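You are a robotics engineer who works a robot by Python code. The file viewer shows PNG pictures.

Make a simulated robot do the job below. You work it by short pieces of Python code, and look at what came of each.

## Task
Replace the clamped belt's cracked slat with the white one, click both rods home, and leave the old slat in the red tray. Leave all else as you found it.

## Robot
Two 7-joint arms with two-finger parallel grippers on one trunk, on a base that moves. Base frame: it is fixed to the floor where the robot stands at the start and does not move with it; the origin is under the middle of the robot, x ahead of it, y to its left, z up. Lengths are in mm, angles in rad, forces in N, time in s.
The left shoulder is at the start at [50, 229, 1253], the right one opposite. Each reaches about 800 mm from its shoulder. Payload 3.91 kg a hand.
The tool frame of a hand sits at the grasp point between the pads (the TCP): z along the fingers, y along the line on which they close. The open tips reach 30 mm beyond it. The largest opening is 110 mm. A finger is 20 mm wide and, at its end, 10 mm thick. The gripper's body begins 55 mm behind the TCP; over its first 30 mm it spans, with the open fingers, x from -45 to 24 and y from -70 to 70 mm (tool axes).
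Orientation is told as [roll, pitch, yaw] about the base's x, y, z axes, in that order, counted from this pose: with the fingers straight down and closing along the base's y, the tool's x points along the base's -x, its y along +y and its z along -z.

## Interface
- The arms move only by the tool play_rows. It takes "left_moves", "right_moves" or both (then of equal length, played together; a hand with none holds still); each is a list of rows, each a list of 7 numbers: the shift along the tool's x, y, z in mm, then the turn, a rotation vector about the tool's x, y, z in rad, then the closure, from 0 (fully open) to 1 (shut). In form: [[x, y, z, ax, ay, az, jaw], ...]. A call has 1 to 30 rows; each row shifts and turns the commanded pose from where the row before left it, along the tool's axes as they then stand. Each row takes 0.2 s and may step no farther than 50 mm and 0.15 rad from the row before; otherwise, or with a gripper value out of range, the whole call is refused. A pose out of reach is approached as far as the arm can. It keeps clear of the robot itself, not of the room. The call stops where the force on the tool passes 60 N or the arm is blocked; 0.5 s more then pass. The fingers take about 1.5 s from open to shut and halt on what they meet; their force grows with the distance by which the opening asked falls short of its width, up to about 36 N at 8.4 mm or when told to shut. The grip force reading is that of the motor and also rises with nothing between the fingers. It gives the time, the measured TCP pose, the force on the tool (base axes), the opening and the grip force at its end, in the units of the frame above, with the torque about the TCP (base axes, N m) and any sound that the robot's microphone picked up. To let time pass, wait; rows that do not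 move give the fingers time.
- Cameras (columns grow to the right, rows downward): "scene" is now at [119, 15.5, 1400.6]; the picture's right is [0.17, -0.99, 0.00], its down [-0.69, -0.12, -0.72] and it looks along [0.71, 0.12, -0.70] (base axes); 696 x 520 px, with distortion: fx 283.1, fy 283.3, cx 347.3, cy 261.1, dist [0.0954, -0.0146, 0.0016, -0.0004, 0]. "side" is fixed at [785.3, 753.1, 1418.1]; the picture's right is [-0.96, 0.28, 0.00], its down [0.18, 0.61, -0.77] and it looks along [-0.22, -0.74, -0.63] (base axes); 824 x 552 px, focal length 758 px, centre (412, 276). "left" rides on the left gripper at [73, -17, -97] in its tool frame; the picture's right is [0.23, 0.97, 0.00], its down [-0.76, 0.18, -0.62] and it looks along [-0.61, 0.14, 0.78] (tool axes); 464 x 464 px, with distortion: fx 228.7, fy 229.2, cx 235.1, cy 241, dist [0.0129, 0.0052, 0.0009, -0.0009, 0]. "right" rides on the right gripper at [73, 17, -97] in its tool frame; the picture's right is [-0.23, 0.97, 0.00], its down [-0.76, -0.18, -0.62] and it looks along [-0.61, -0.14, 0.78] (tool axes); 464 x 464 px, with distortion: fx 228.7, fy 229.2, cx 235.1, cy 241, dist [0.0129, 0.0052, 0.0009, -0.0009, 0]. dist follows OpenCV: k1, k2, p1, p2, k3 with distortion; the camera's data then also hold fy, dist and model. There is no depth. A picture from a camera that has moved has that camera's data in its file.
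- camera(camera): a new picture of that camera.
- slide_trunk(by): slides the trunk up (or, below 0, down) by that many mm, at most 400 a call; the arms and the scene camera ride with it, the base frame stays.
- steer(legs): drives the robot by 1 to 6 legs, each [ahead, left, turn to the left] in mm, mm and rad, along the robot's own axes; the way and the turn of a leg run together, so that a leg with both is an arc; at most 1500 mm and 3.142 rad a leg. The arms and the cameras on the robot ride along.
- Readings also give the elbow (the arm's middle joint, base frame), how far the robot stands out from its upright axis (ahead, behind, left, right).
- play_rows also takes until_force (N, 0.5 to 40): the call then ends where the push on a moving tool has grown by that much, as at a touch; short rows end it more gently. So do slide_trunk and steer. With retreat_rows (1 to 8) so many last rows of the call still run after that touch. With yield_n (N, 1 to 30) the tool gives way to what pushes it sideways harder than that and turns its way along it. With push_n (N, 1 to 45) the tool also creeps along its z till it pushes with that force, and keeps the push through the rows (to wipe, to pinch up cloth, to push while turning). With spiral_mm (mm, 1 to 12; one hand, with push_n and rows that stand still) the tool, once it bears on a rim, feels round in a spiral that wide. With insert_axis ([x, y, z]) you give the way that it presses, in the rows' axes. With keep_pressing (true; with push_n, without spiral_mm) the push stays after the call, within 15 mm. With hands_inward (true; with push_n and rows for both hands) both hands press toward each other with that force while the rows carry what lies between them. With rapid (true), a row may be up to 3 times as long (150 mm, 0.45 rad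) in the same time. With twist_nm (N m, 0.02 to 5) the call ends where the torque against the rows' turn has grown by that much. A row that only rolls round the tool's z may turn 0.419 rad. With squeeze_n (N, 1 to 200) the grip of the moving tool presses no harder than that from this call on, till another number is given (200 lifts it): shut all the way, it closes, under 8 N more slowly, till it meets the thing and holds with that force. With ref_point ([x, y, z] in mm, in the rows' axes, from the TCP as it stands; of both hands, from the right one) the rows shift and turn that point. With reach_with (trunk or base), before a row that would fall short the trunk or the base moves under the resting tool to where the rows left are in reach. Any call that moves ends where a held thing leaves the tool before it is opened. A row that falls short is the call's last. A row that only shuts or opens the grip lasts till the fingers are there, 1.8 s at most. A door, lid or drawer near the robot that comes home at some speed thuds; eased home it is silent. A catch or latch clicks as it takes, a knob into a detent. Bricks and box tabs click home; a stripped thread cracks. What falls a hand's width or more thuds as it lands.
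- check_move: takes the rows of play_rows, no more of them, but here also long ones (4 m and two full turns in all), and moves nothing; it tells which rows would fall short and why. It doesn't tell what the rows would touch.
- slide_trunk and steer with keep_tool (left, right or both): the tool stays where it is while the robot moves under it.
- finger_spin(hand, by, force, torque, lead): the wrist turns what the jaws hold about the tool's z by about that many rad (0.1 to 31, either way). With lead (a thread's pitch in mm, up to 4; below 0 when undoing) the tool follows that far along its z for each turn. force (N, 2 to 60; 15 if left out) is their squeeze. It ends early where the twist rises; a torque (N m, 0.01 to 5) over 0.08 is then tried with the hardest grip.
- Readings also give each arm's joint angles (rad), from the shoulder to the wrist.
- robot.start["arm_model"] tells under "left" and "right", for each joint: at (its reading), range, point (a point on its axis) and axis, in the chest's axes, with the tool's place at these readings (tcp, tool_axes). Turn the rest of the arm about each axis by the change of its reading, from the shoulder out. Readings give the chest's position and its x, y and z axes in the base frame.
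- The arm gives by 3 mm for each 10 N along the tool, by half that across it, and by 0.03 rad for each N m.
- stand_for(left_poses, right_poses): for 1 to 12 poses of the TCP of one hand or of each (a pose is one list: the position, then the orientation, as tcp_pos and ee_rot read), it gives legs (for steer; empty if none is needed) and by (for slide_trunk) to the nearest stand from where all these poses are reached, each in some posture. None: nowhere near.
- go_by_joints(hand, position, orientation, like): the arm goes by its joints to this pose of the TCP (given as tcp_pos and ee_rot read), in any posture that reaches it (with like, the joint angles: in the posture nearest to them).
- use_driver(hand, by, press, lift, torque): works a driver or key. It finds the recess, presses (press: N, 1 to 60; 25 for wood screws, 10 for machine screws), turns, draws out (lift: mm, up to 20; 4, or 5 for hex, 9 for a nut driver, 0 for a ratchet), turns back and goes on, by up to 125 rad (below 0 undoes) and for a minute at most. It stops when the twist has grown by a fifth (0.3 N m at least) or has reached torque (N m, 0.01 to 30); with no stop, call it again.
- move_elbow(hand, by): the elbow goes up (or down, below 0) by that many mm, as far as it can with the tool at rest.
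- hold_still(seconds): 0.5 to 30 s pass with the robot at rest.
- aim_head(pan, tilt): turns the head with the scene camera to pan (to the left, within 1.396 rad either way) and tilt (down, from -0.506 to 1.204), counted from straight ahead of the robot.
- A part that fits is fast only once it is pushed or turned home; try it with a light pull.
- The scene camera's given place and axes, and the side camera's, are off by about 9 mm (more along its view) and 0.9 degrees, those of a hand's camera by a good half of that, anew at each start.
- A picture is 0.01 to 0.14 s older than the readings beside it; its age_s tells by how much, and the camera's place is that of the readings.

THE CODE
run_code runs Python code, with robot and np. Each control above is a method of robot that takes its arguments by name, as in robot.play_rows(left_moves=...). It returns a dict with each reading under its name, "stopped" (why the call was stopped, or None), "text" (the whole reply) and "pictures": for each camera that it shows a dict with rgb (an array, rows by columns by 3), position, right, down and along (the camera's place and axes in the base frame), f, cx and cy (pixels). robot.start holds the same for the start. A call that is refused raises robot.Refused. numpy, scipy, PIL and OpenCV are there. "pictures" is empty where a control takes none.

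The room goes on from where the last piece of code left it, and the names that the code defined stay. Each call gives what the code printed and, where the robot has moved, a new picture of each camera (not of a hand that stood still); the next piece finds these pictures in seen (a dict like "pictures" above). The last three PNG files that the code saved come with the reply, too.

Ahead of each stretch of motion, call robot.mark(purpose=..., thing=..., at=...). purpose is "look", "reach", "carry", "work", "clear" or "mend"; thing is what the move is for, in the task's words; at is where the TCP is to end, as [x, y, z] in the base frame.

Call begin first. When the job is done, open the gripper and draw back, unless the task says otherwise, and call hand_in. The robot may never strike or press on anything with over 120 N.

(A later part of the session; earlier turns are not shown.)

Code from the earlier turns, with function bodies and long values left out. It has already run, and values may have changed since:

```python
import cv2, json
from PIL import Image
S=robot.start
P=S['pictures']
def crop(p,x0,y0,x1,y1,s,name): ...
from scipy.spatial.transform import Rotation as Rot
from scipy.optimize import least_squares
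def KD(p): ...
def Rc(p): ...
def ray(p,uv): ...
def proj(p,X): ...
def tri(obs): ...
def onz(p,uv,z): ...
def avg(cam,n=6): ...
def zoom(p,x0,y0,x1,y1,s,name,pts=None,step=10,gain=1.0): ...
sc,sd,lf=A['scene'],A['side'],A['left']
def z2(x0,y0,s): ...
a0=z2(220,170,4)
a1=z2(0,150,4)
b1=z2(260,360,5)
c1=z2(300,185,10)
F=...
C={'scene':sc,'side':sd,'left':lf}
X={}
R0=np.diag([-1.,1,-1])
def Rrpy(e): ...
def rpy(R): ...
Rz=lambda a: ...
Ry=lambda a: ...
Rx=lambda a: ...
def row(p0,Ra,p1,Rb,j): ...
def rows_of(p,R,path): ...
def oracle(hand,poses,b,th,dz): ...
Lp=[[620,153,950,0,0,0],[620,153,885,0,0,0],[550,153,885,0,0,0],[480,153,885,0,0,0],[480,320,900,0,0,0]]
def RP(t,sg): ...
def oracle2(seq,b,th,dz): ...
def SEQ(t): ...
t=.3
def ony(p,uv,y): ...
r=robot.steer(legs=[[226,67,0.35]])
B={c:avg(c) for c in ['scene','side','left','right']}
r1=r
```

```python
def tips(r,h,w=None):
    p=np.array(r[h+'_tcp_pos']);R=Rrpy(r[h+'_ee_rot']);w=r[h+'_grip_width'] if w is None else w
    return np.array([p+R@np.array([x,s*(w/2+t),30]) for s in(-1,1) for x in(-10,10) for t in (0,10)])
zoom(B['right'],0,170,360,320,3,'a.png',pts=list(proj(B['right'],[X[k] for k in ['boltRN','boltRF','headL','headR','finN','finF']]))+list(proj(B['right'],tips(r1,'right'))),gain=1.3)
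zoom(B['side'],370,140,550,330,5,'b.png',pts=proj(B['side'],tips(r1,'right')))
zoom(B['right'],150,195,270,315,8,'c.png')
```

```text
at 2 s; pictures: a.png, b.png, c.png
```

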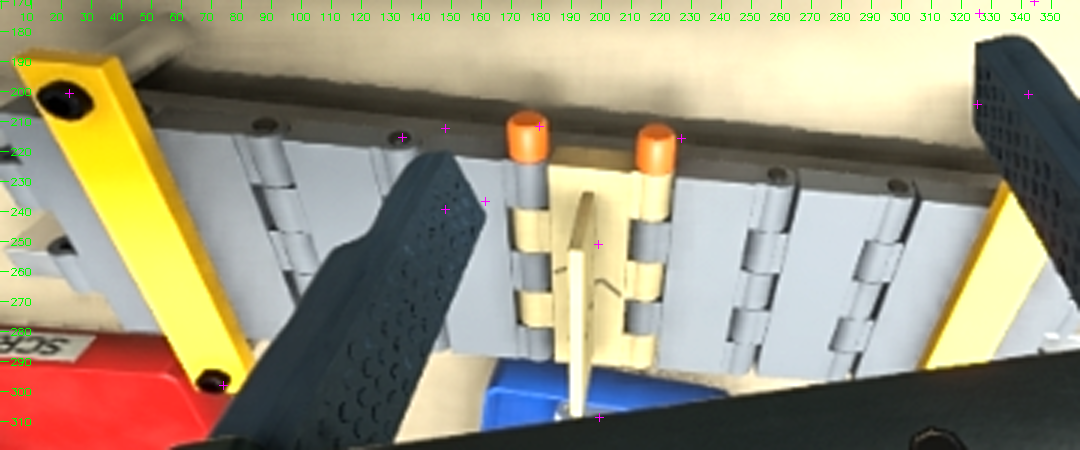

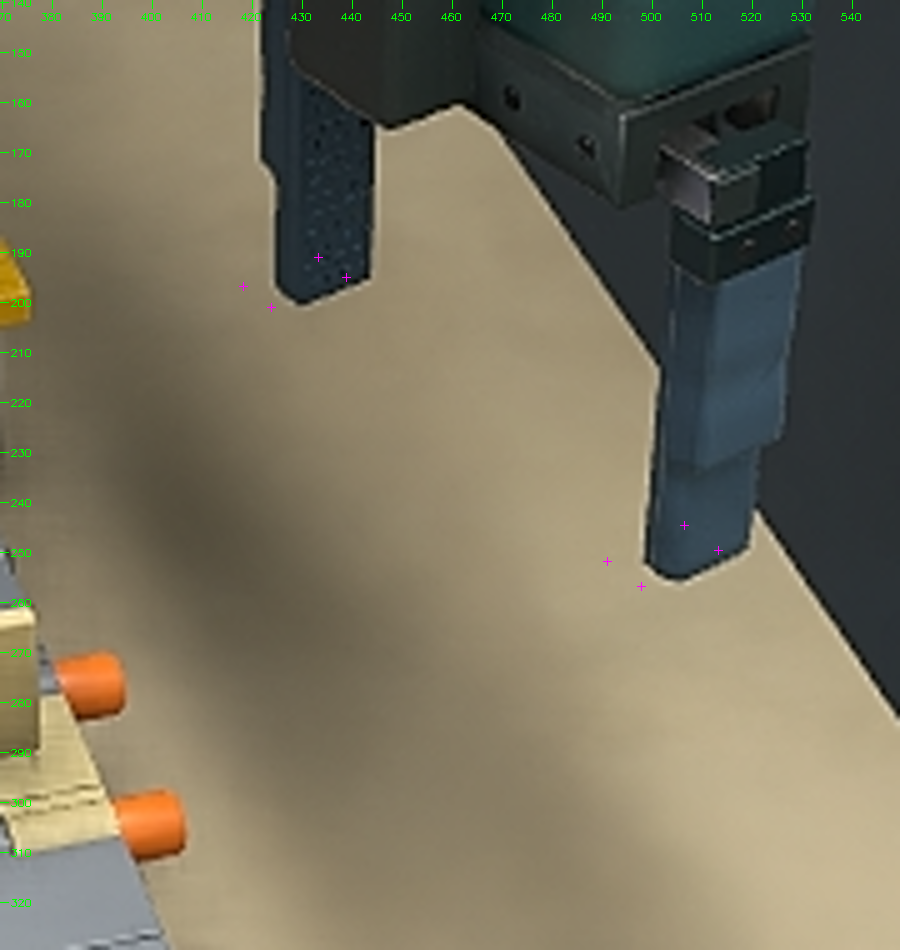

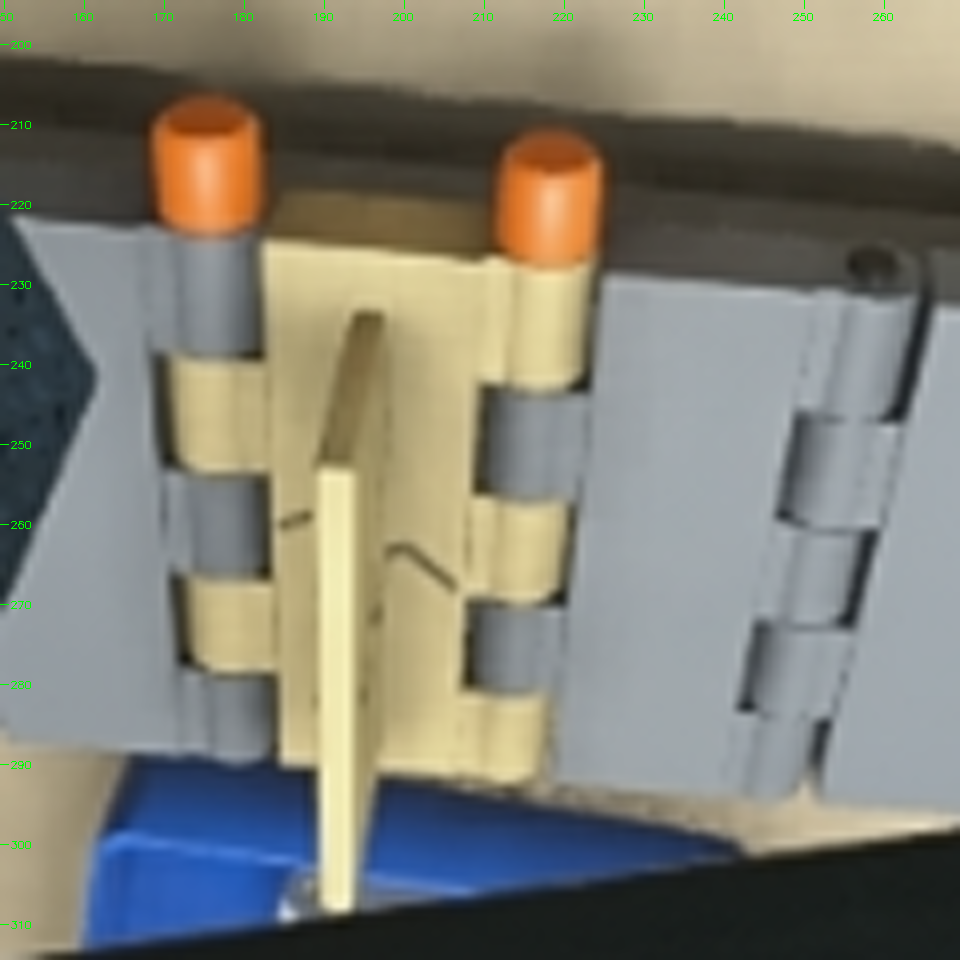

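```python
def blob(p,uv,kind,rad):
    x0,y0=int(round(uv[0]))-rad,int(round(uv[1]))-rad
    x0=max(x0,0);y0=max(y0,0)
    im=p['rgb'][y0:y0+2*rad+1,x0:x0+2*rad+1].astype(np.float32);s=8
    im=cv2.resize(im,None,fx=s,fy=s,interpolation=cv2.INTER_LINEAR)
    if kind=='dark':
        v=im[...,0];m=v<(np.percentile(v,2)+np.percentile(v,90))/2
    else:
        v=(im[...,0]-im[...,1])/(im[...,0]+10);m=v>0.27
    n,lab=cv2.connectedComponents(m.astype(np.uint8))
    l=lab[int((uv[1]-y0+.5)*s),int((uv[0]-x0+.5)*s)]
    if l==0: print('miss',uv);return uv
    ys,xs=np.nonzero(lab==l);c=(x0+(xs.mean()+.5)/s-.5,y0+(ys.mean()+.5)/s-.5)
    if np.hypot(c[0]-uv[0],c[1]-uv[1])>3: print('far',uv,c);return uv
    return c
a2=z2(0,170,3);b2=z2(370,140,5);c2=z2(150,195,8)
V={'sc0':('scene',sc),'sd':('side',sd),'l0':('left',lf),'sc1':('scene',B['scene']),'r1':('right',B['right']),'l1':('left',B['left'])}
O=[]
nm={'scene':'sc0','side':'sd','left':'l0'}
for k,o in F.items():
    if k[:3] in('blu','red'): continue
    for c,uv in o.items():
        if k.startswith('bolt'): uv=blob(C[c],uv,'dark',{'scene':4,'side':10,'left':6}[c])
        if k.startswith('head'): uv=blob(C[c],uv,'or',12)
        O.append((nm[c],k,uv,0.4 if k[:4] in('bolt','head') else 0.8))
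for k,uv,rad in [('boltRN',a2(64,100),12),('boltRF',a2(212,380),7)]: O.append(('r1',k,blob(B['right'],uv,'dark',rad),.5))
for k,uv in [('headR',c2(207,166)),('headL',c2(550,199))]: O.append(('r1',k,blob(B['right'],uv,'or',14),.4))
O.append(('r1','finN',c2(337,466),.6))
for k,uv in [('boltLN',(357.5,325)),('boltLF',(386,279)),('boltRN',(557,422.5)),('boltRF',(557,345))]: O.append(('sc1',k,blob(B['scene'],uv,'dark',4 if 'L' in k else 7),.4))
O+= [('sd','railF',b1(545,783),.7),('l0','railF',a1(973,422),.7),('sd','railN2',b1(857,702),.7),('l0','railN2',a1(1005,336),.7),('sd','railF2',b1(450,808),.7),('l0','railF2',a1(967,445),.7)]
zoom(B['left'],0,30,150,230,5,'a.png',pts=proj(B['left'],tips(r1,'left')))
zoom(B['scene'],320,260,630,460,3,'b.png',pts=[o[2] for o in O if o[0]=='sc1']+list(proj(B['scene'],tips(r1,'right'))))
zoom(B['side'],580,370,680,450,8,'c.png',pts=proj(B['side'],tips(r1,'left')))
for h in ['left','right']:
  for rr,pp in [(S,P[h]),(r1,B[h])]:
    R=Rrpy(rr[h+'_ee_rot']);print(h,R.T@(pp['position']-rr[h+'_tcp_pos']),np.round(Rot.from_matrix(R.T@Rc(pp)).as_rotvec()*1000,1))
```

```text
miss (218.3125, 219.4375)
left [ 73.01 -16.73 -98.21] [-568.9 -450.2 1288.9]
left [ 73.39 -16.55 -97.54] [-566.5 -449.7 1285.4]
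right [ 72.24  17.25 -96.13] [-476.6 -603.3 1721.8]
right [ 71.65  16.45 -95.64] [-476.4 -601.6 1725.9]
at 2 s; pictures: a.png, b.png, c.png
```

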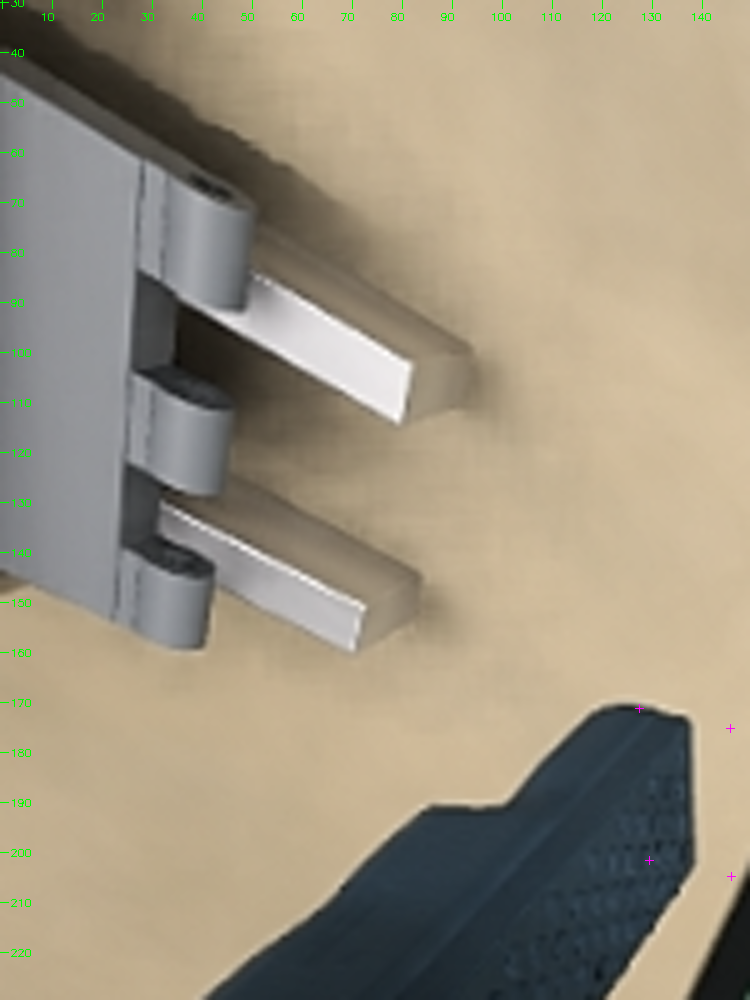

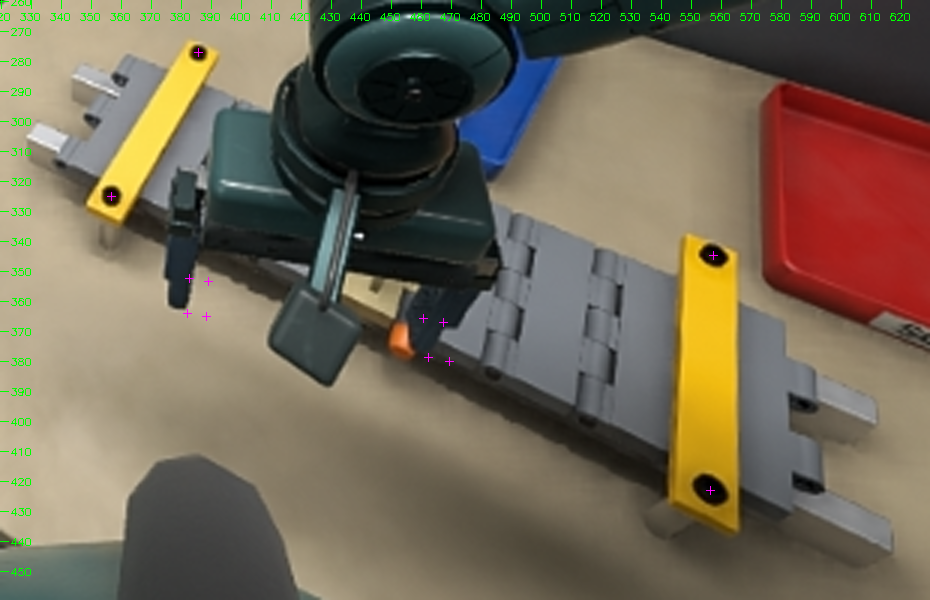

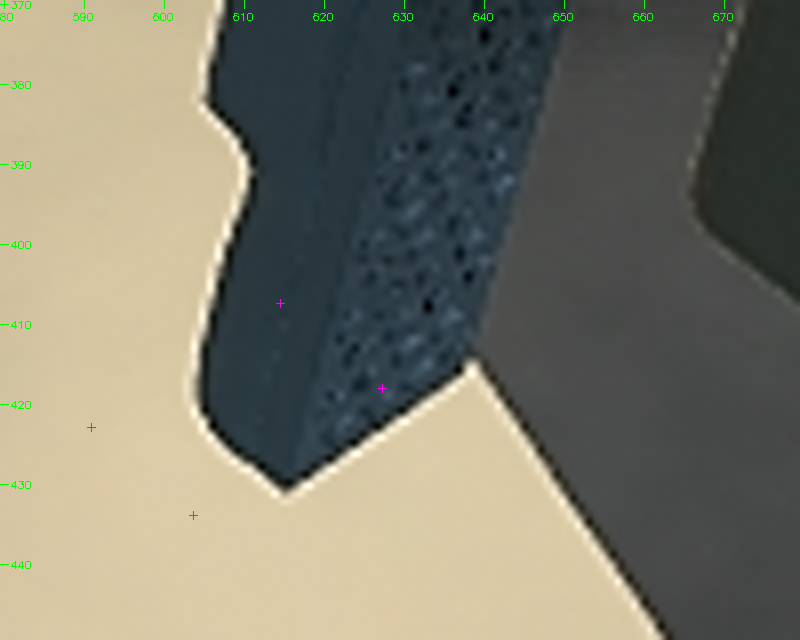

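```python
def montage(items,name,rad=25,s=7,cols=3):
    ims=[]
    for p,(u,v),g in items:
        im=np.clip(p['rgb'][v-rad:v+rad,u-rad:u+rad]*g,0,255).astype(np.uint8)
        ims.append(cv2.resize(im,None,fx=s,fy=s,interpolation=cv2.INTER_CUBIC))
    while len(ims)%cols: ims.append(ims[0]*0)
    Image.fromarray(np.vstack([np.hstack(ims[i:i+cols]) for i in range(0,len(ims),cols)])).save(name)
    W=2*rad*s
    def f(X,Y):
        i=int(Y//W)*cols+int(X//W);u,v=items[i][1]
        return (u-rad+(X%W+.5)/s-.5,v-rad+(Y%W+.5)/s-.5)
    return f
m1=montage([(lf,(130,190),1.6),(lf,(320,228),1.6),(sd,(577,165),1.6),(P['right'],(148,235),1.8),(B['right'],(335,198),1.6),(sd,(650,245),1.6)],'a.png')
print(proj(sd,tips(S,'left')))
```

```text
[[559.82 180.51]
 [554.89 174.58]
 [581.09 176.99]
 [575.96 171.14]
 [622.37 255.86]
 [628.97 263.81]
 [646.2  251.27]
 [653.07 259.1 ]]
at 2 s; pictures: a.png
```

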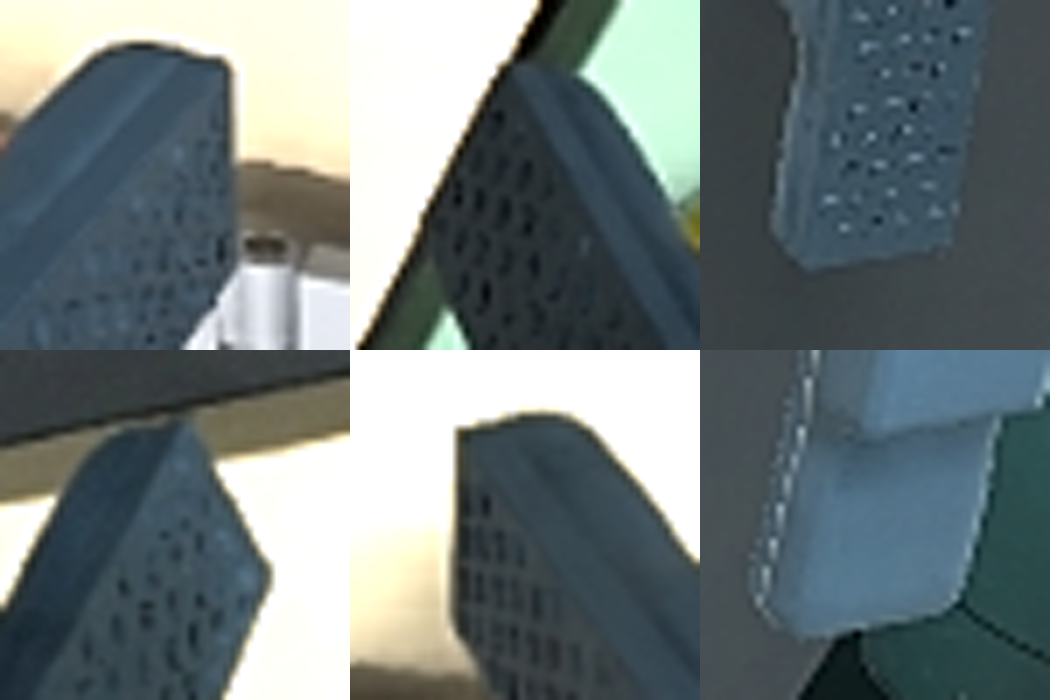

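```python
def mount(h):
    ph=0.2283*(1 if h=='right' else -1);t=0.673
    al=np.array([-np.sin(t)*np.cos(ph),-np.sin(t)*np.sin(ph),np.cos(t)]);ri=np.array([-np.sin(ph),np.cos(ph),0])
    return np.array([74.6*np.cos(ph),74.6*np.sin(ph),-97.]),np.array([ri,np.cross(al,ri),al]).T
def tcp_from(p,h):
    m,M=mount(h);R=Rc(p)@M.T;return p['position']-R@m,R
a3=z2(0,30,5);b3=z2(320,260,3);c3=z2(580,370,8)
O+=[('l1','railN',a3(413,363),.7),('l1','railN2',a3(402,425),.7),('l1','railF',a3(364,606),.7),('l1','railF2',a3(356,652),.7)]
O+=[('sc1','railRN',b3(893,533),.7),('sd','railRN',a0(428,40),.7),('sc1','railRF',b3(877,399),.7),('sd','railRF',a0(172,79),.7)]
# tool-fixed points: (view, view giving hand pose, tool xyz, uv, sigma)
TO=[('l0','l0',(10,-55,30),m1(231,62),.6),('l0','l0',(-10,-55,30),m1(238,268),.6),('l0','l0',(10,55,30),m1(510,61),.8),('l0','l0',(-10,55,30),m1(422,232),1.),
('r1','r1',(10,-55,30),m1(188,417),.6),('r1','r1',(-10,-55,30),m1(273,577),.6),('r1','r1',(10,55,30),m1(456,428),.6),('r1','r1',(-10,55,30),m1(453,624),.6),
('sd','l0',(-10,-55,30),m1(806,271),.6),('sd','l0',(10,-55,30),m1(951,246),.6),
('sd','l1',(-10,-55,30),c3(286,492),.6),('sd','l1',(10,-55,30),c3(472,366),.6),
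('sd','r1',(-10,-55,30),b2(301,308),.6),('sd','r1',(10,-55,30),b2(373,279),.6),
('sc1','r1',(10,60,30),b3(178,308),.8)]
cams=['scene','side','left','right']
CE={c:np.zeros(6) for c in cams};VE={}
def corr(p,c,e=None,ve=None):
    e=CE[c] if e is None else e
    R=Rc(p);pos=p['position']+R@e[:3];R=R@Rot.from_rotvec(e[3:]/1000).as_matrix()
    if ve is not None: pos=pos+ve[:3];R=Rot.from_rotvec(ve[3:]/1000).as_matrix()@R
    q=dict(p);q.update(position=pos,right=R[:,0],down=R[:,1],along=R[:,2]);return q
EXTRA=[lambda X:[(X['boltLN'][2]-X['boltLF'][2])/.2,(X['boltLN'][2]-X['boltRN'][2])/.2,(X['boltRN'][2]-X['boltRF'][2])/.2,(X['headL'][2]-X['headR'][2])/.3]+[(X['railN'][2]-X[k][2])/.2 for k in['railF','railN2','railF2','railRN','railRF']]]
def BA(show=True):
    names=sorted({o[1] for o in O});vs=[v for v in V if V[v][0]!='side']
    for k in names:
        if k not in X: X[k]=tri([(corr(V[o[0]][1],V[o[0]][0]),o[2]) for o in O if o[1]==k])[0]
    def un(x):
        ce={c:x[6*i:6*i+6] for i,c in enumerate(cams)};ve={v:x[24+6*i:30+6*i] for i,v in enumerate(vs)}
        n=24+6*len(vs);return ce,ve,{k:x[n+3*i:n+3*i+3] for i,k in enumerate(names)}
    TP=[]
    for v,hv,t,uv,s in TO:
        p,R=tcp_from(V[hv][1],V[hv][0]);TP.append(p+R@np.array(t,float))
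    def res(x):
        ce,ve,XX=un(x);out=[]
        Q={v:corr(p,c,ce[c],ve.get(v)) for v,(c,p) in V.items()}
        ro=np.zeros((len(O),2))
        for v in V:
            ii=[i for i,o in enumerate(O) if o[0]==v]
            if ii: ro[ii]=(proj(Q[v],[XX[O[i][1]] for i in ii])-[O[i][2] for i in ii])/np.array([O[i][3] for i in ii])[:,None]
        out+=list(ro.ravel())
        for (v,hv,t,uv,s),W in zip(TO,TP):
            q=Q[v] if v!=hv else corr(V[v][1],V[v][0],ce[V[v][0]])
            out+=list((proj(q,W)[0]-uv)/s)
        for c in cams: out+=list(ce[c]/(np.array([5,5,8,9,9,9.])*(0.6 if c in('left','right') else 1)))
        for v in vs: out+=list(ve[v]/np.array([.4,.4,.4,1,1,1]))
        for f in EXTRA: out+=list(f(XX))
        return np.array(out)
    x0=np.concatenate([CE[c] for c in cams]+[VE.get(v,np.zeros(6)) for v in vs]+[X[k] for k in names])
    s=least_squares(res,x0,loss='soft_l1',f_scale=1.5)
    ce,ve,XX=un(s.x);CE.update(ce);VE.update(ve);X.update(XX)
    sdv=un(np.sqrt(np.diag(np.linalg.inv(s.jac.T@s.jac))))
    if show:
        for c in cams: print(c,CE[c],sdv[0][c])
        for v in vs: print(v,VE[v])
        for k in names: print(k,X[k],sdv[2][k])
        rr=res(s.x)
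        for i,o in enumerate(O+TO):
            if np.abs(rr[2*i:2*i+2]).max()>1.8: print('res',o[:2],rr[2*i:2*i+2])
        print('rms',np.sqrt(np.mean(rr[:2*len(O+TO)]**2)))
BA()
```

```text
scene [ 7.52  2.99  2.01 -1.01  6.46  4.48] [2.36 2.39 1.62 3.52 3.56 2.22]
side [-4.62 -1.83 -3.33 -3.63 -3.41  5.98] [1.28 1.37 1.7  1.96 1.78 2.43]
left [3.28 0.47 2.24 1.99 2.65 1.38] [0.49 0.52 0.58 2.85 2.51 2.08]
right [ 0.66 -4.06 -0.61  3.81 -6.27 -4.23] [0.76 0.68 0.55 4.2  4.29 2.71]
sc0 [-0.03  0.04 -0.01  0.24  0.1   0.01]
l0 [-0.05  0.09  0.07  0.18 -0.01  0.08]
sc1 [ 0.05 -0.06 -0.01 -0.21 -0.17 -0.1 ]
r1 [-0.17 -0.01  0.09 -0.22  0.17 -0.11]
l1 [-0.08 -0.04 -0.01 -0.08  0.19 -0.08]
boltLF [774.8  294.18 881.55] [0.85 0.8  0.77]
boltLN [620.07 294.47 881.52] [0.59 0.6  0.75]
boltRF [775.17 -61.43 881.55] [0.82 1.35 0.78]
boltRN [620.14 -61.08 881.51] [0.69 1.17 0.76]
finF [746.96 116.82 907.05] [1.02 2.06 1.78]
finN [647.49 116.45 905.29] [0.9  0.86 1.1 ]
headL [628.84 142.12 861.67] [0.64 0.73 0.77]
headR [628.89  91.51 861.66] [0.61 0.78 0.77]
railF [725.14 386.26 851.92] [0.93 0.85 1.03]
railF2 [741.56 386.45 851.92] [0.97 0.86 1.03]
railN [653.18 386.27 851.93] [0.82 0.81 1.02]
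railN2 [669.32 386.64 851.94] [0.82 0.8  1.03]
railRF [ 742.16 -153.71  851.91] [1.09 1.87 1.03]
railRN [ 655.05 -151.78  851.97] [2.19 1.86 1.04]
tabNR [ 428.39 -351.3   815.44] [1.48 2.61 2.33]
wfinF [963.2  108.66 877.8 ] [1.51 2.72 2.33]
wfinN [864.87 123.32 876.24] [1.23 2.41 2.14]
res ('sc1', 'railRN') [-1.    6.28]
res ('sd', 'railRN') [-2.08  0.18]
rms 0.740291560235457
at 2 s; pictures: none, as the robot has not moved
```

```python
O=[o for o in O if o[1]!='railRN']
EXTRA[0]=lambda X:[(X['boltLN'][2]-X['boltLF'][2])/.2,(X['boltLN'][2]-X['boltRN'][2])/.2,(X['boltRN'][2]-X['boltRF'][2])/.2,(X['headL'][2]-X['headR'][2])/.3]+[(X['railN'][2]-X[k][2])/.2 for k in['railF','railN2','railF2','railRF']]
BA(False)
from scipy.interpolate import PchipInterpolator
from scipy.spatial.transform import Slerp
def now(h):
    return tcp_from(robot.camera(camera=h)['pictures'][h],h)
CMD={h:list(now(h))+[0.0] for h in('left','right')}
jaw=lambda w:float(np.clip(1-w/110,0,1))
def path(h,wps,n=None,v=35,w=0.11,ease=True):
    # wps: (pos,R,closure); smooth path through them
    p,R,j=CMD[h];Ps=np.array([p]+[np.array(q[0],float) for q in wps]);Rs=Rot.from_matrix([R]+[q[1] for q in wps]);Js=[j]+[q[2] for q in wps]
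    d=[max(np.linalg.norm(Ps[i+1]-Ps[i])/v,(Rs[i].inv()*Rs[i+1]).magnitude()/w,1e-3) for i in range(len(wps))]
    s=np.r_[0,np.cumsum(d)]
    if n is None: n=int(np.ceil(s[-1]))+(2 if ease else 0)
    wt=np.ones(n)
    if ease and n>=4: wt[[0,-1]]=.3;wt[[1,-2]]=.7
    u=np.minimum(np.cumsum(wt)/wt.sum()*s[-1],s[-1])
    pp=PchipInterpolator(s,Ps)(u);RR=Slerp(s,Rs)(u).as_matrix();jj=np.interp(u,s,Js)
    return [(pp[i],RR[i],jj[i]) for i in range(n)]
def brief(r,hs):
    print('t',r['clock'],'stopped:',r['stopped'])
    for h in hs: print(' ',h,r[h+'_tcp_pos'],r[h+'_ee_rot'],'F',r[h+'_ft_force'],'T',r[h+'_wrist_torque'],'w',r[h+'_grip_width'],'g',r[h+'_grip_force'])
    for l in r['text'].split('\n'):
        if l.split(':')[0] not in S or 'sound' in l: print('  >',l)
def play(check=False,**kw):
    ps={h:kw.pop(h) for h in('left','right') if h in kw}
    mv={h+'_moves':rows_of(CMD[h][0],CMD[h][1],p) for h,p in ps.items()}
    c=robot.check_move(**mv)['text']
    if check or 'every row is in reach' not in c:
        print('CHECK',c);return None
    r=robot.play_rows(**mv,**kw)
    brief(r,ps)
    for h,p in ps.items():
        CMD[h]=[np.array(p[-1][0],float),p[-1][1],p[-1][2]]
        q,Q=now(h);print('  ',h,'cam-pose',q,np.round(rpy(Q)*1000,1),'off cmd',q-CMD[h][0],np.round(Rot.from_matrix(Q@CMD[h][1].T).as_rotvec()*1000,1))
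        if r['stopped']: CMD[h][0],CMD[h][1]=q,Q
    return r
D=Rrpy([0,0,0])
print(X['headR'],X['headL'])
robot.mark(purpose='reach',thing='right rod of the cracked slat',at=[622,91.5,925])
r=play(right=path('right',[([610,97,960],Rrpy([0,0,.05]),jaw(45)),([622,91.5,925],D,jaw(40))],v=30))
V['r2']=('right',avg('right'));sd2=avg('side')
zoom(V['r2'][1],100,90,400,300,4,'a.png',pts=proj(corr(V['r2'][1],'right'),[X[k] for k in['headR','headL','finN']]))
zoom(sd2,340,200,440,330,7,'b.png',pts=proj(corr(sd2,'side'),tips(r,'right')))
```

```text
[628.85  91.56 861.66] [628.8  142.17 861.67]
t 4.0 stopped: None
  right [622.2, 92.2, 925.3] [0.003, -0.003, 0.004] F [-0.1, -0.7, 0.5] T [0.0, 0.02, -0.01] w 41.2 g 0.0
  > right joints allow a turn about the tool's z of: [1.222, -4.712]
   right cam-pose [621.18  91.44 925.81] [ 3.  -2.1  0.4] off cmd [-0.82 -0.06  0.81] [ 3.  -2.1  0.4]
at 4 s; pictures: scene, right, side, a.png, b.png
```

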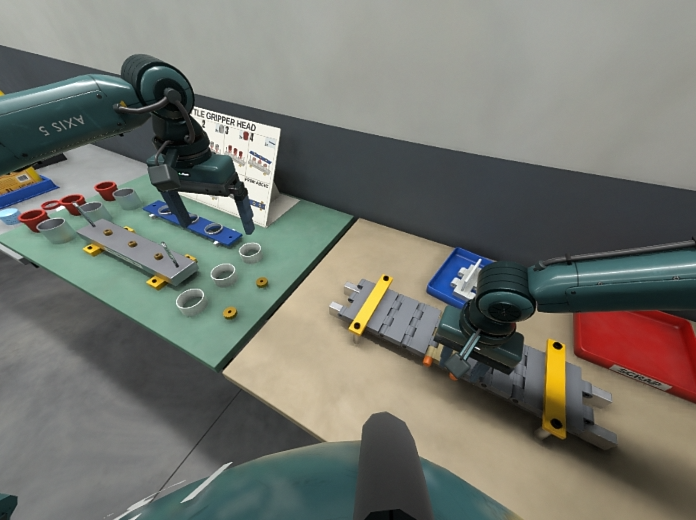

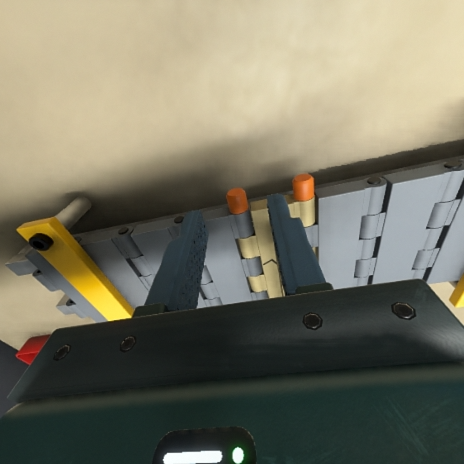

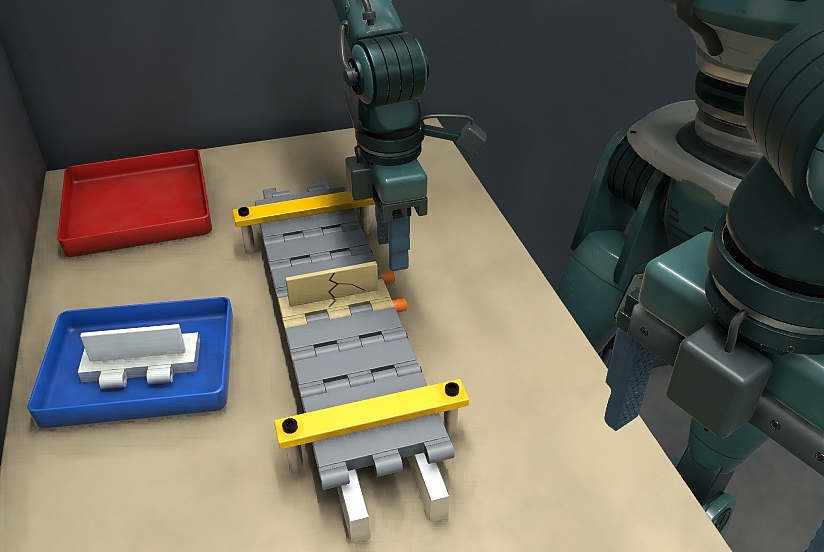

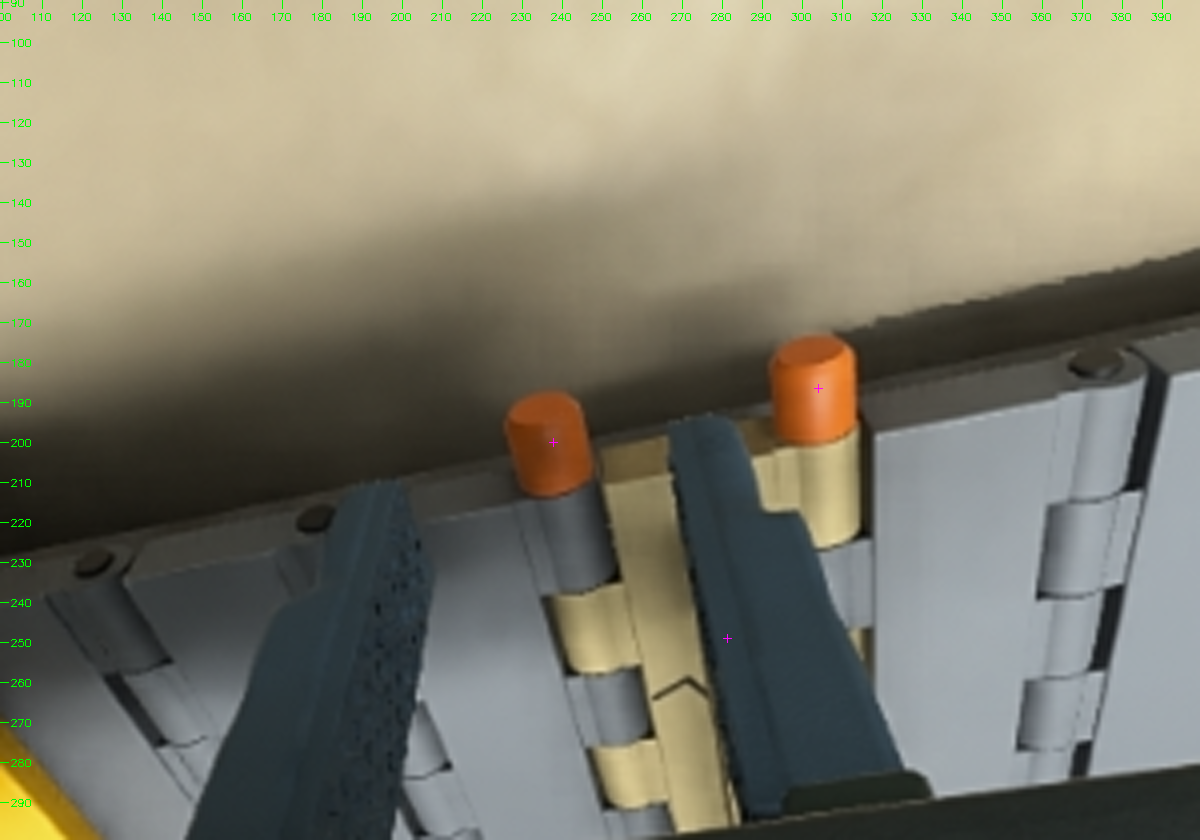

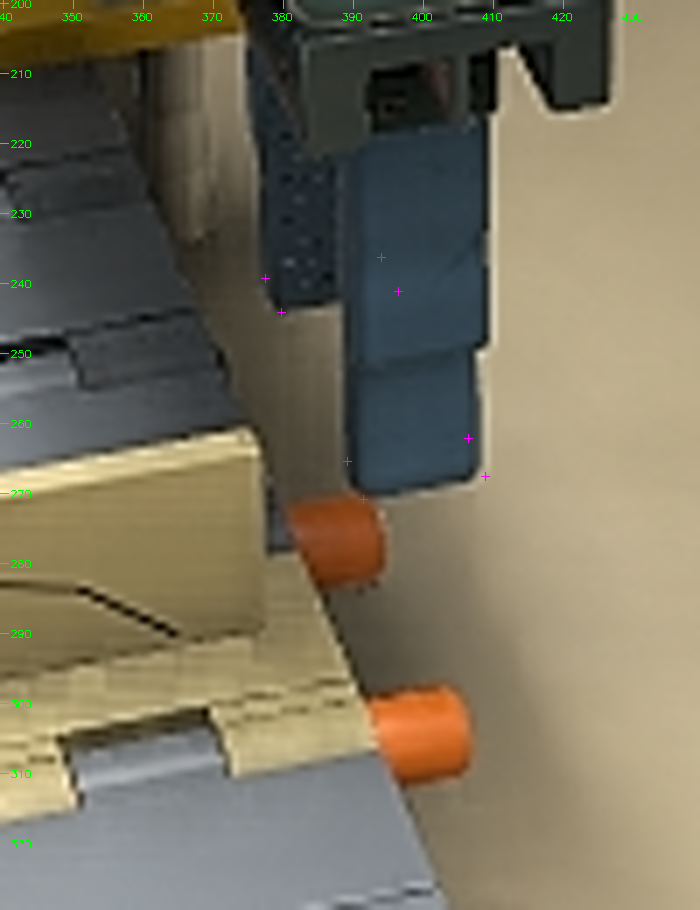

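```python
a4=z2(100,90,4);b4=z2(340,200,7)
p2=V['r2'][1]
O+=[('r2','headR',blob(p2,a4(550,444),'or',18),.4),('r2','headL',blob(p2,a4(814,390),'or',18),.4),('r2','boltRN',blob(p2,(41,241),'dark',11),.8),
('r2','pinL1',a4(1096,362),.5),('r1','pinL1',c2(872,264),.5),('sc0','pinL1',c1(108,786),.5),('l0','pinL1',a1(572,202),.6),
('r2','pinR2',a4(93,564),.5),('r1','pinR2',a2(265,124),.6),('sc0','pinR2',c1(866,877),.5),
('r2','pinR1',a4(316,519),.6),('r1','pinR1',a2(401,138),.6),('sc0','pinR1',c1(674,854),.5),('l0','pinR1',a1(155,120),.6)]
TO+=[('r2','r2',(10,-20.6,30),a4(405,481),.7),('r2','r2',(-10,-20.6,30),a4(437,577),.7),('r2','r2',(10,20.6,30),a4(668,423),.7)]
BA()
def circ(c,r,n=24): return np.array([[c[0],c[1]+r*np.cos(a),c[2]+r*np.sin(a)] for a in np.linspace(0,2*np.pi,n+1)])
def over(p,box,s,name,lines,gain=1.):
    x0,y0,x1,y1=box
    im=np.clip(p['rgb'][y0:y1,x0:x1]*gain,0,255).astype(np.uint8)
    im=cv2.resize(im,None,fx=s,fy=s,interpolation=cv2.INTER_CUBIC).copy()
    for L in lines:
        uv=(proj(p,L)-[x0,y0]+.5)*s-.5
        cv2.polylines(im,[np.round(uv*16).astype(np.int32)],False,(0,255,0),1,cv2.LINE_AA,4)
    Image.fromarray(im).save(name)
def Q(v): return corr(V[v][1],V[v][0],None,VE.get(v))
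xc=np.mean([X[k][0] for k in X if k.startswith('bolt')]);print(xc)
def model(zc):
    L=[]
    for k in('headR','headL'):
        y=X[k][1]
        L+=[circ([X[k][0]-8,y,zc],7.5),circ([X[k][0]+8,y,zc],7.5)[:13]]
        L+=[circ([xc-60+24*i,y,zc],7.5)[:13] for i in range(1,6)]
    L.append(np.array([[xc-60,y,zc+7.5] for y in np.linspace(-40,270,20)]));L.append(np.array([[xc+60,y,zc+7.5] for y in np.linspace(-40,270,20)]))
    return L
L=model(X['headR'][2])
over(Q('r2'),(200,160,400,300),6,'a.png',L);over(Q('sd'),(265,250,415,340),8,'b.png',L)
```

```text
scene [ 7.36  2.39  1.56 -2.24  7.07  3.86] [2.32 2.37 1.52 3.45 3.42 2.14]
side [-4.48 -1.6  -3.12 -3.16 -3.54  6.36] [1.2  1.33 1.65 1.9  1.61 2.21]
left [3.41 0.64 2.3  3.24 1.68 2.04] [0.46 0.51 0.57 2.75 2.27 1.94]
right [ 0.58 -4.13 -0.54  4.29 -6.35 -3.99] [0.66 0.63 0.49 4.02 3.86 2.46]
sc0 [-0.04  0.02 -0.    0.25  0.06 -0.12]
l0 [-0.06  0.04  0.06  0.09  0.01 -0.  ]
sc1 [ 0.05 -0.04 -0.01 -0.25 -0.13  0.03]
r1 [-0.29 -0.15  0.31 -0.61  0.12 -0.33]
l1 [-0.09 -0.03 -0.03 -0.05  0.24 -0.08]
r2 [ 0.17  0.29 -0.25  0.47 -0.05  0.25]
boltLF [774.67 293.78 881.41] [0.8  0.68 0.68]
boltLN [619.93 294.14 881.4 ] [0.55 0.52 0.66]
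boltRF [775.1  -62.06 881.47] [0.76 1.12 0.7 ]
boltRN [620.05 -61.88 881.42] [0.59 0.96 0.67]
finF [746.82 116.37 906.92] [0.99 1.98 1.74]
finN [647.36 116.08 905.23] [0.87 0.78 1.06]
headL [628.92 141.74 861.64] [0.53 0.49 0.65]
headR [628.72  91.1  861.62] [0.5  0.52 0.66]
pinL1 [635.86 192.1  860.59] [0.95 0.7  1.39]
pinR1 [635.9   40.17 860.62] [1.34 1.13 2.03]
pinR2 [635.28 -10.3  861.25] [1.26 1.43 1.91]
railF [725.04 385.67 851.3 ] [0.89 0.77 0.96]
railF2 [741.47 385.85 851.29] [0.92 0.78 0.96]
railN [653.03 385.73 851.3 ] [0.79 0.74 0.95]
railN2 [669.18 386.09 851.32] [0.78 0.74 0.96]
railRF [ 742.26 -154.9   851.3 ] [1.04 1.62 0.96]
tabNR [ 428.1  -352.19  815.42] [1.45 2.44 2.3 ]
wfinF [963.16 108.05 877.61] [1.45 2.6  2.29]
wfinN [864.78 122.76 876.05] [1.18 2.31 2.1 ]
rms 0.5024354001564736
697.4386439475513
at 4 s; pictures: a.png, b.png
```

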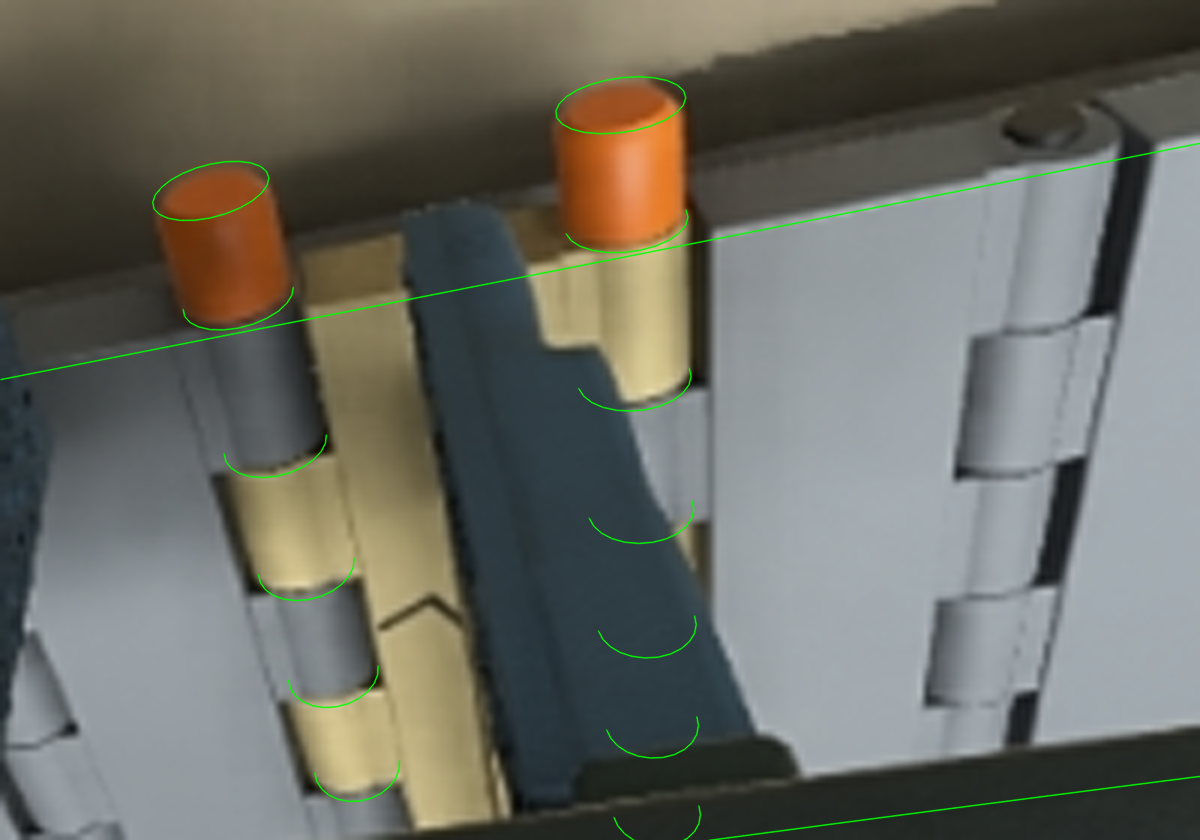

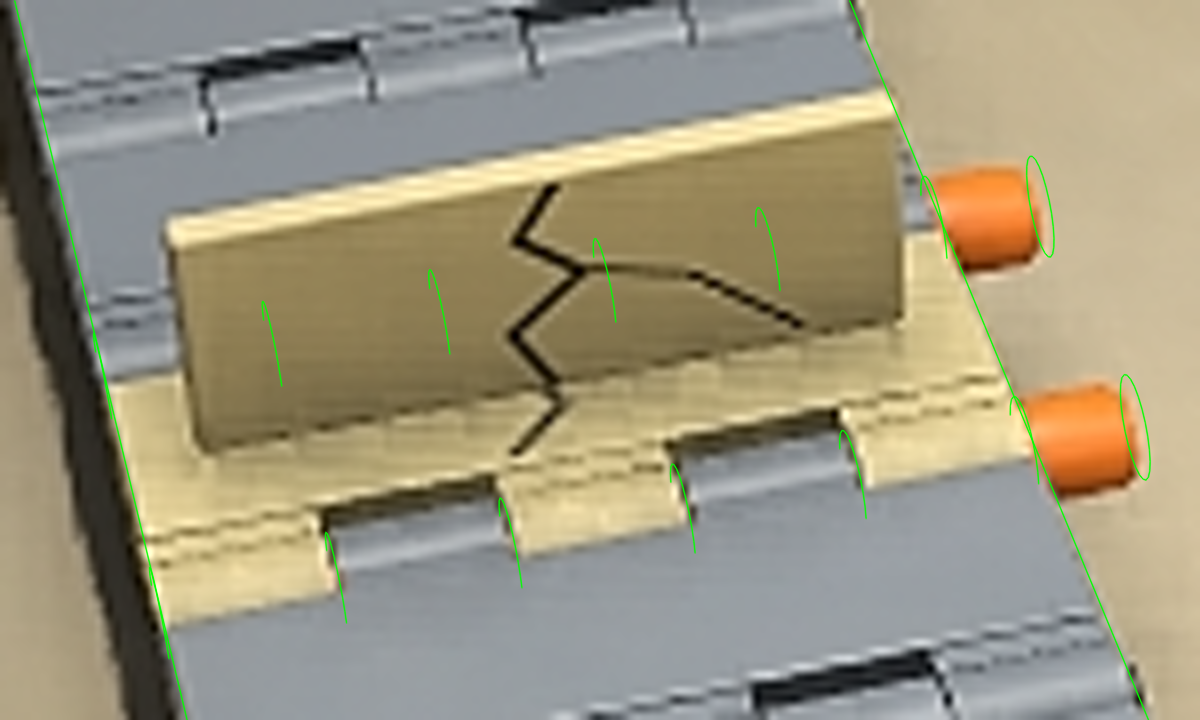

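```python
robot.mark(purpose='reach',thing='right rod of the cracked slat',at=[625.5,91.1,868])
pg=[625.8,91.0,867.5]
r=play(right=path('right',[([624.5,91.1,900],D,jaw(34)),(pg,D,jaw(30))],v=20)+[(np.array(pg),D,1.0)])
print(r['text'])
V['r3']=('right',avg('right'))
over(Q('r3'),(180,160,400,300),5,'a.png',[]);zoom(avg('side'),340,230,440,330,7,'b.png')
```

```text
t 6.5 stopped: None
  right [626.1, 90.0, 868.4] [0.003, -0.001, 0.006] F [1.6, 3.5, -0.7] T [0.01, -0.02, 0.02] w 13.5 g 35.9
  > right joints allow a turn about the tool's z of: [1.396, -4.712]
   right cam-pose [624.36  91.   868.39] [ 2.  -0.3  4. ] off cmd [-1.44 -0.    0.89] [ 2.  -0.3  4. ]
clock: 6.5
left_tcp_pos: [572.9, 563.3, 1102.2]
left_ee_rot: [0.001, 0.001, 0.343]
left_ft_force: [0.2, 0.3, 0.0]
left_wrist_torque: [0.02, -0.02, -0.01]
left_grip_width: 109.8
left_grip_force: 0.1
left_joint angles: [1.56, 0.951, -1.435, 1.578, -1.576, 1.698, -2.513]
left_elbow: [281.9, 628.7, 1250.8]
right_tcp_pos: [626.1, 90.0, 868.4]
right_ee_rot: [0.003, -0.001, 0.006]
right_ft_force: [1.6, 3.5, -0.7]
right_wrist_torque: [0.01, -0.02, 0.02]
right_grip_width: 13.5
right_grip_force: 35.9
right_joint angles: [1.536, 0.583, -2.194, 1.85, 1.335, -0.965, 1.686]
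right_elbow: [636.3, -153.5, 1229.7]
right joints allow a turn about the tool's z of: [1.396, -4.712]
trunk travel left (down, up): [-473.0, 30.0]
robot x, y, heading: [209.4, 100.9, 0.339]
stands out: [547.0, 295.0, 535.0, 457.0]
chest position: [207.3, 102.6, 1253.7]
chest axes: [[0.9421, 0.3353, -0.0001], [-0.3353, 0.9421, -0.0003], [0.0, 0.0003, 1.0]]
head pan, tilt: [0.171, 0.773]
at 7 s; pictures: scene, right, side, a.png, b.png
```

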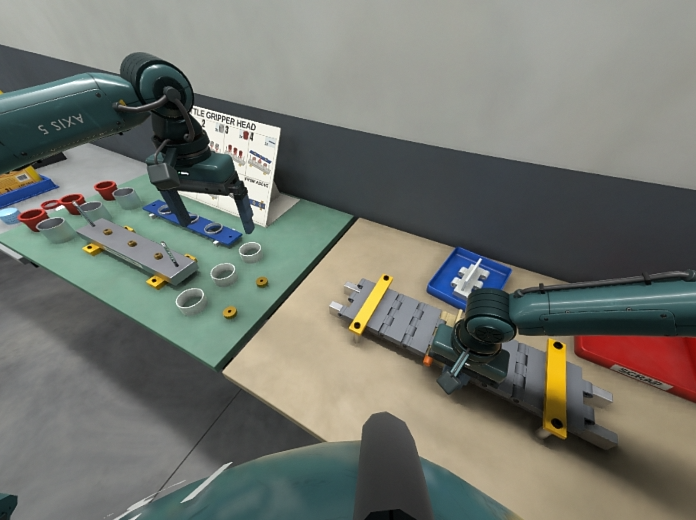

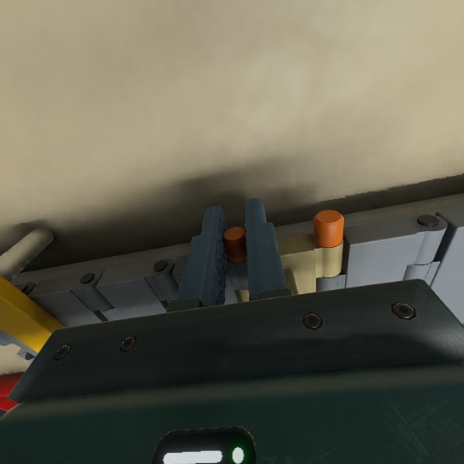

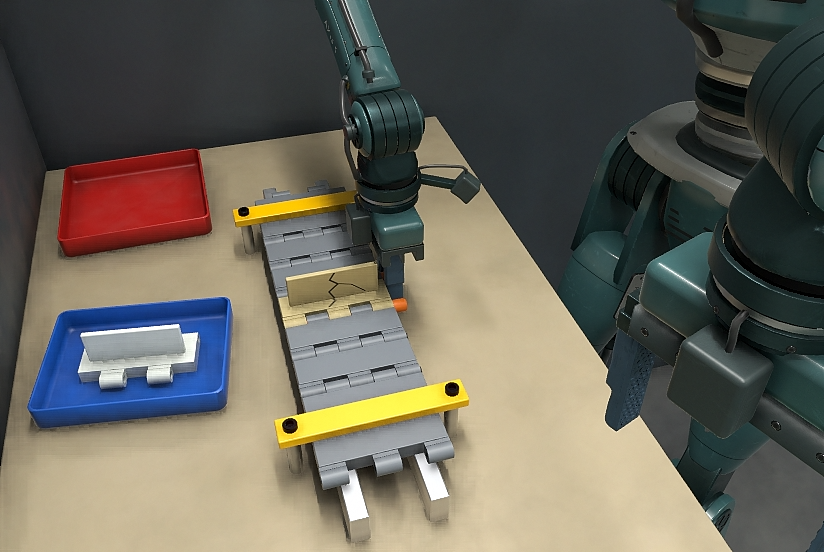

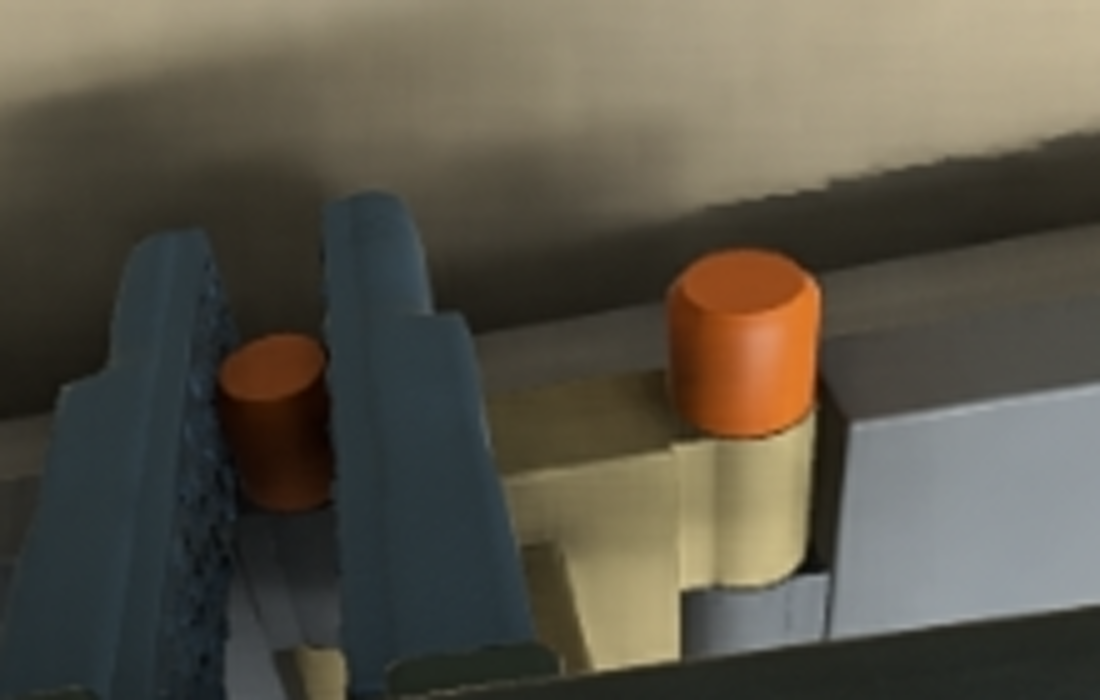

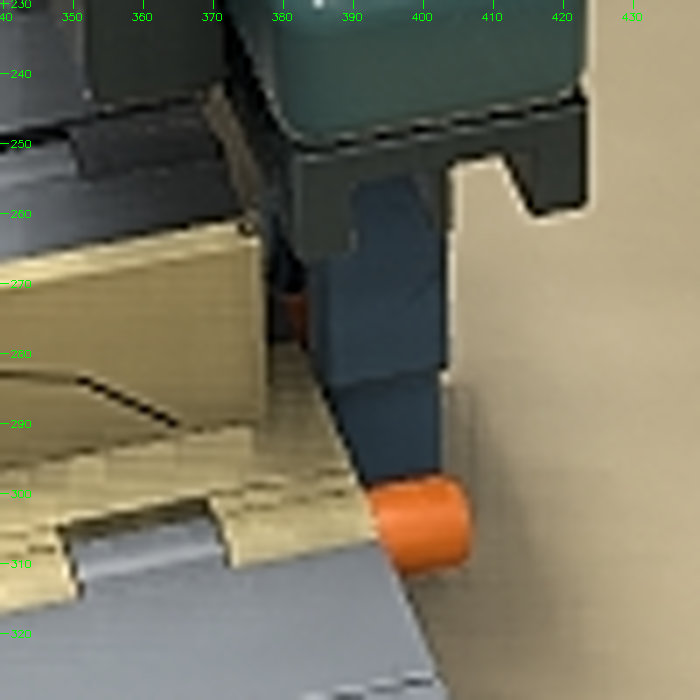

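```python
gR=now('right')
robot.mark(purpose='work',thing='right rod of the cracked slat',at=[540,91.4,868])
ds=[1.5,3.5,6,9,13,19,27,37,48,59,69,77,82,85]
r=play(right=[(np.array([625.8-d,91.4,867.5]),D,1.0) for d in ds])
V['r4']=('right',avg('right'));sd4=avg('side')
over(Q('r4'),(180,160,400,300),5,'a.png',[]);zoom(sd4,350,220,510,330,7,'b.png')
```

```text
t 9.6 stopped: None
  right [540.1, 92.0, 867.1] [0.002, 0.002, 0.003] F [0.4, 0.5, 0.5] T [-0.02, 0.0, 0.01] w 13.5 g 36.2
  > right joints allow a turn about the tool's z of: [1.047, -5.236]
  > heard: pop
   right cam-pose [540.26  91.28 869.12] [1.5 0.8 4.4] off cmd [-0.54 -0.12  1.62] [1.5 0.8 4.4]
at 10 s; pictures: scene, right, side, a.png, b.png
```

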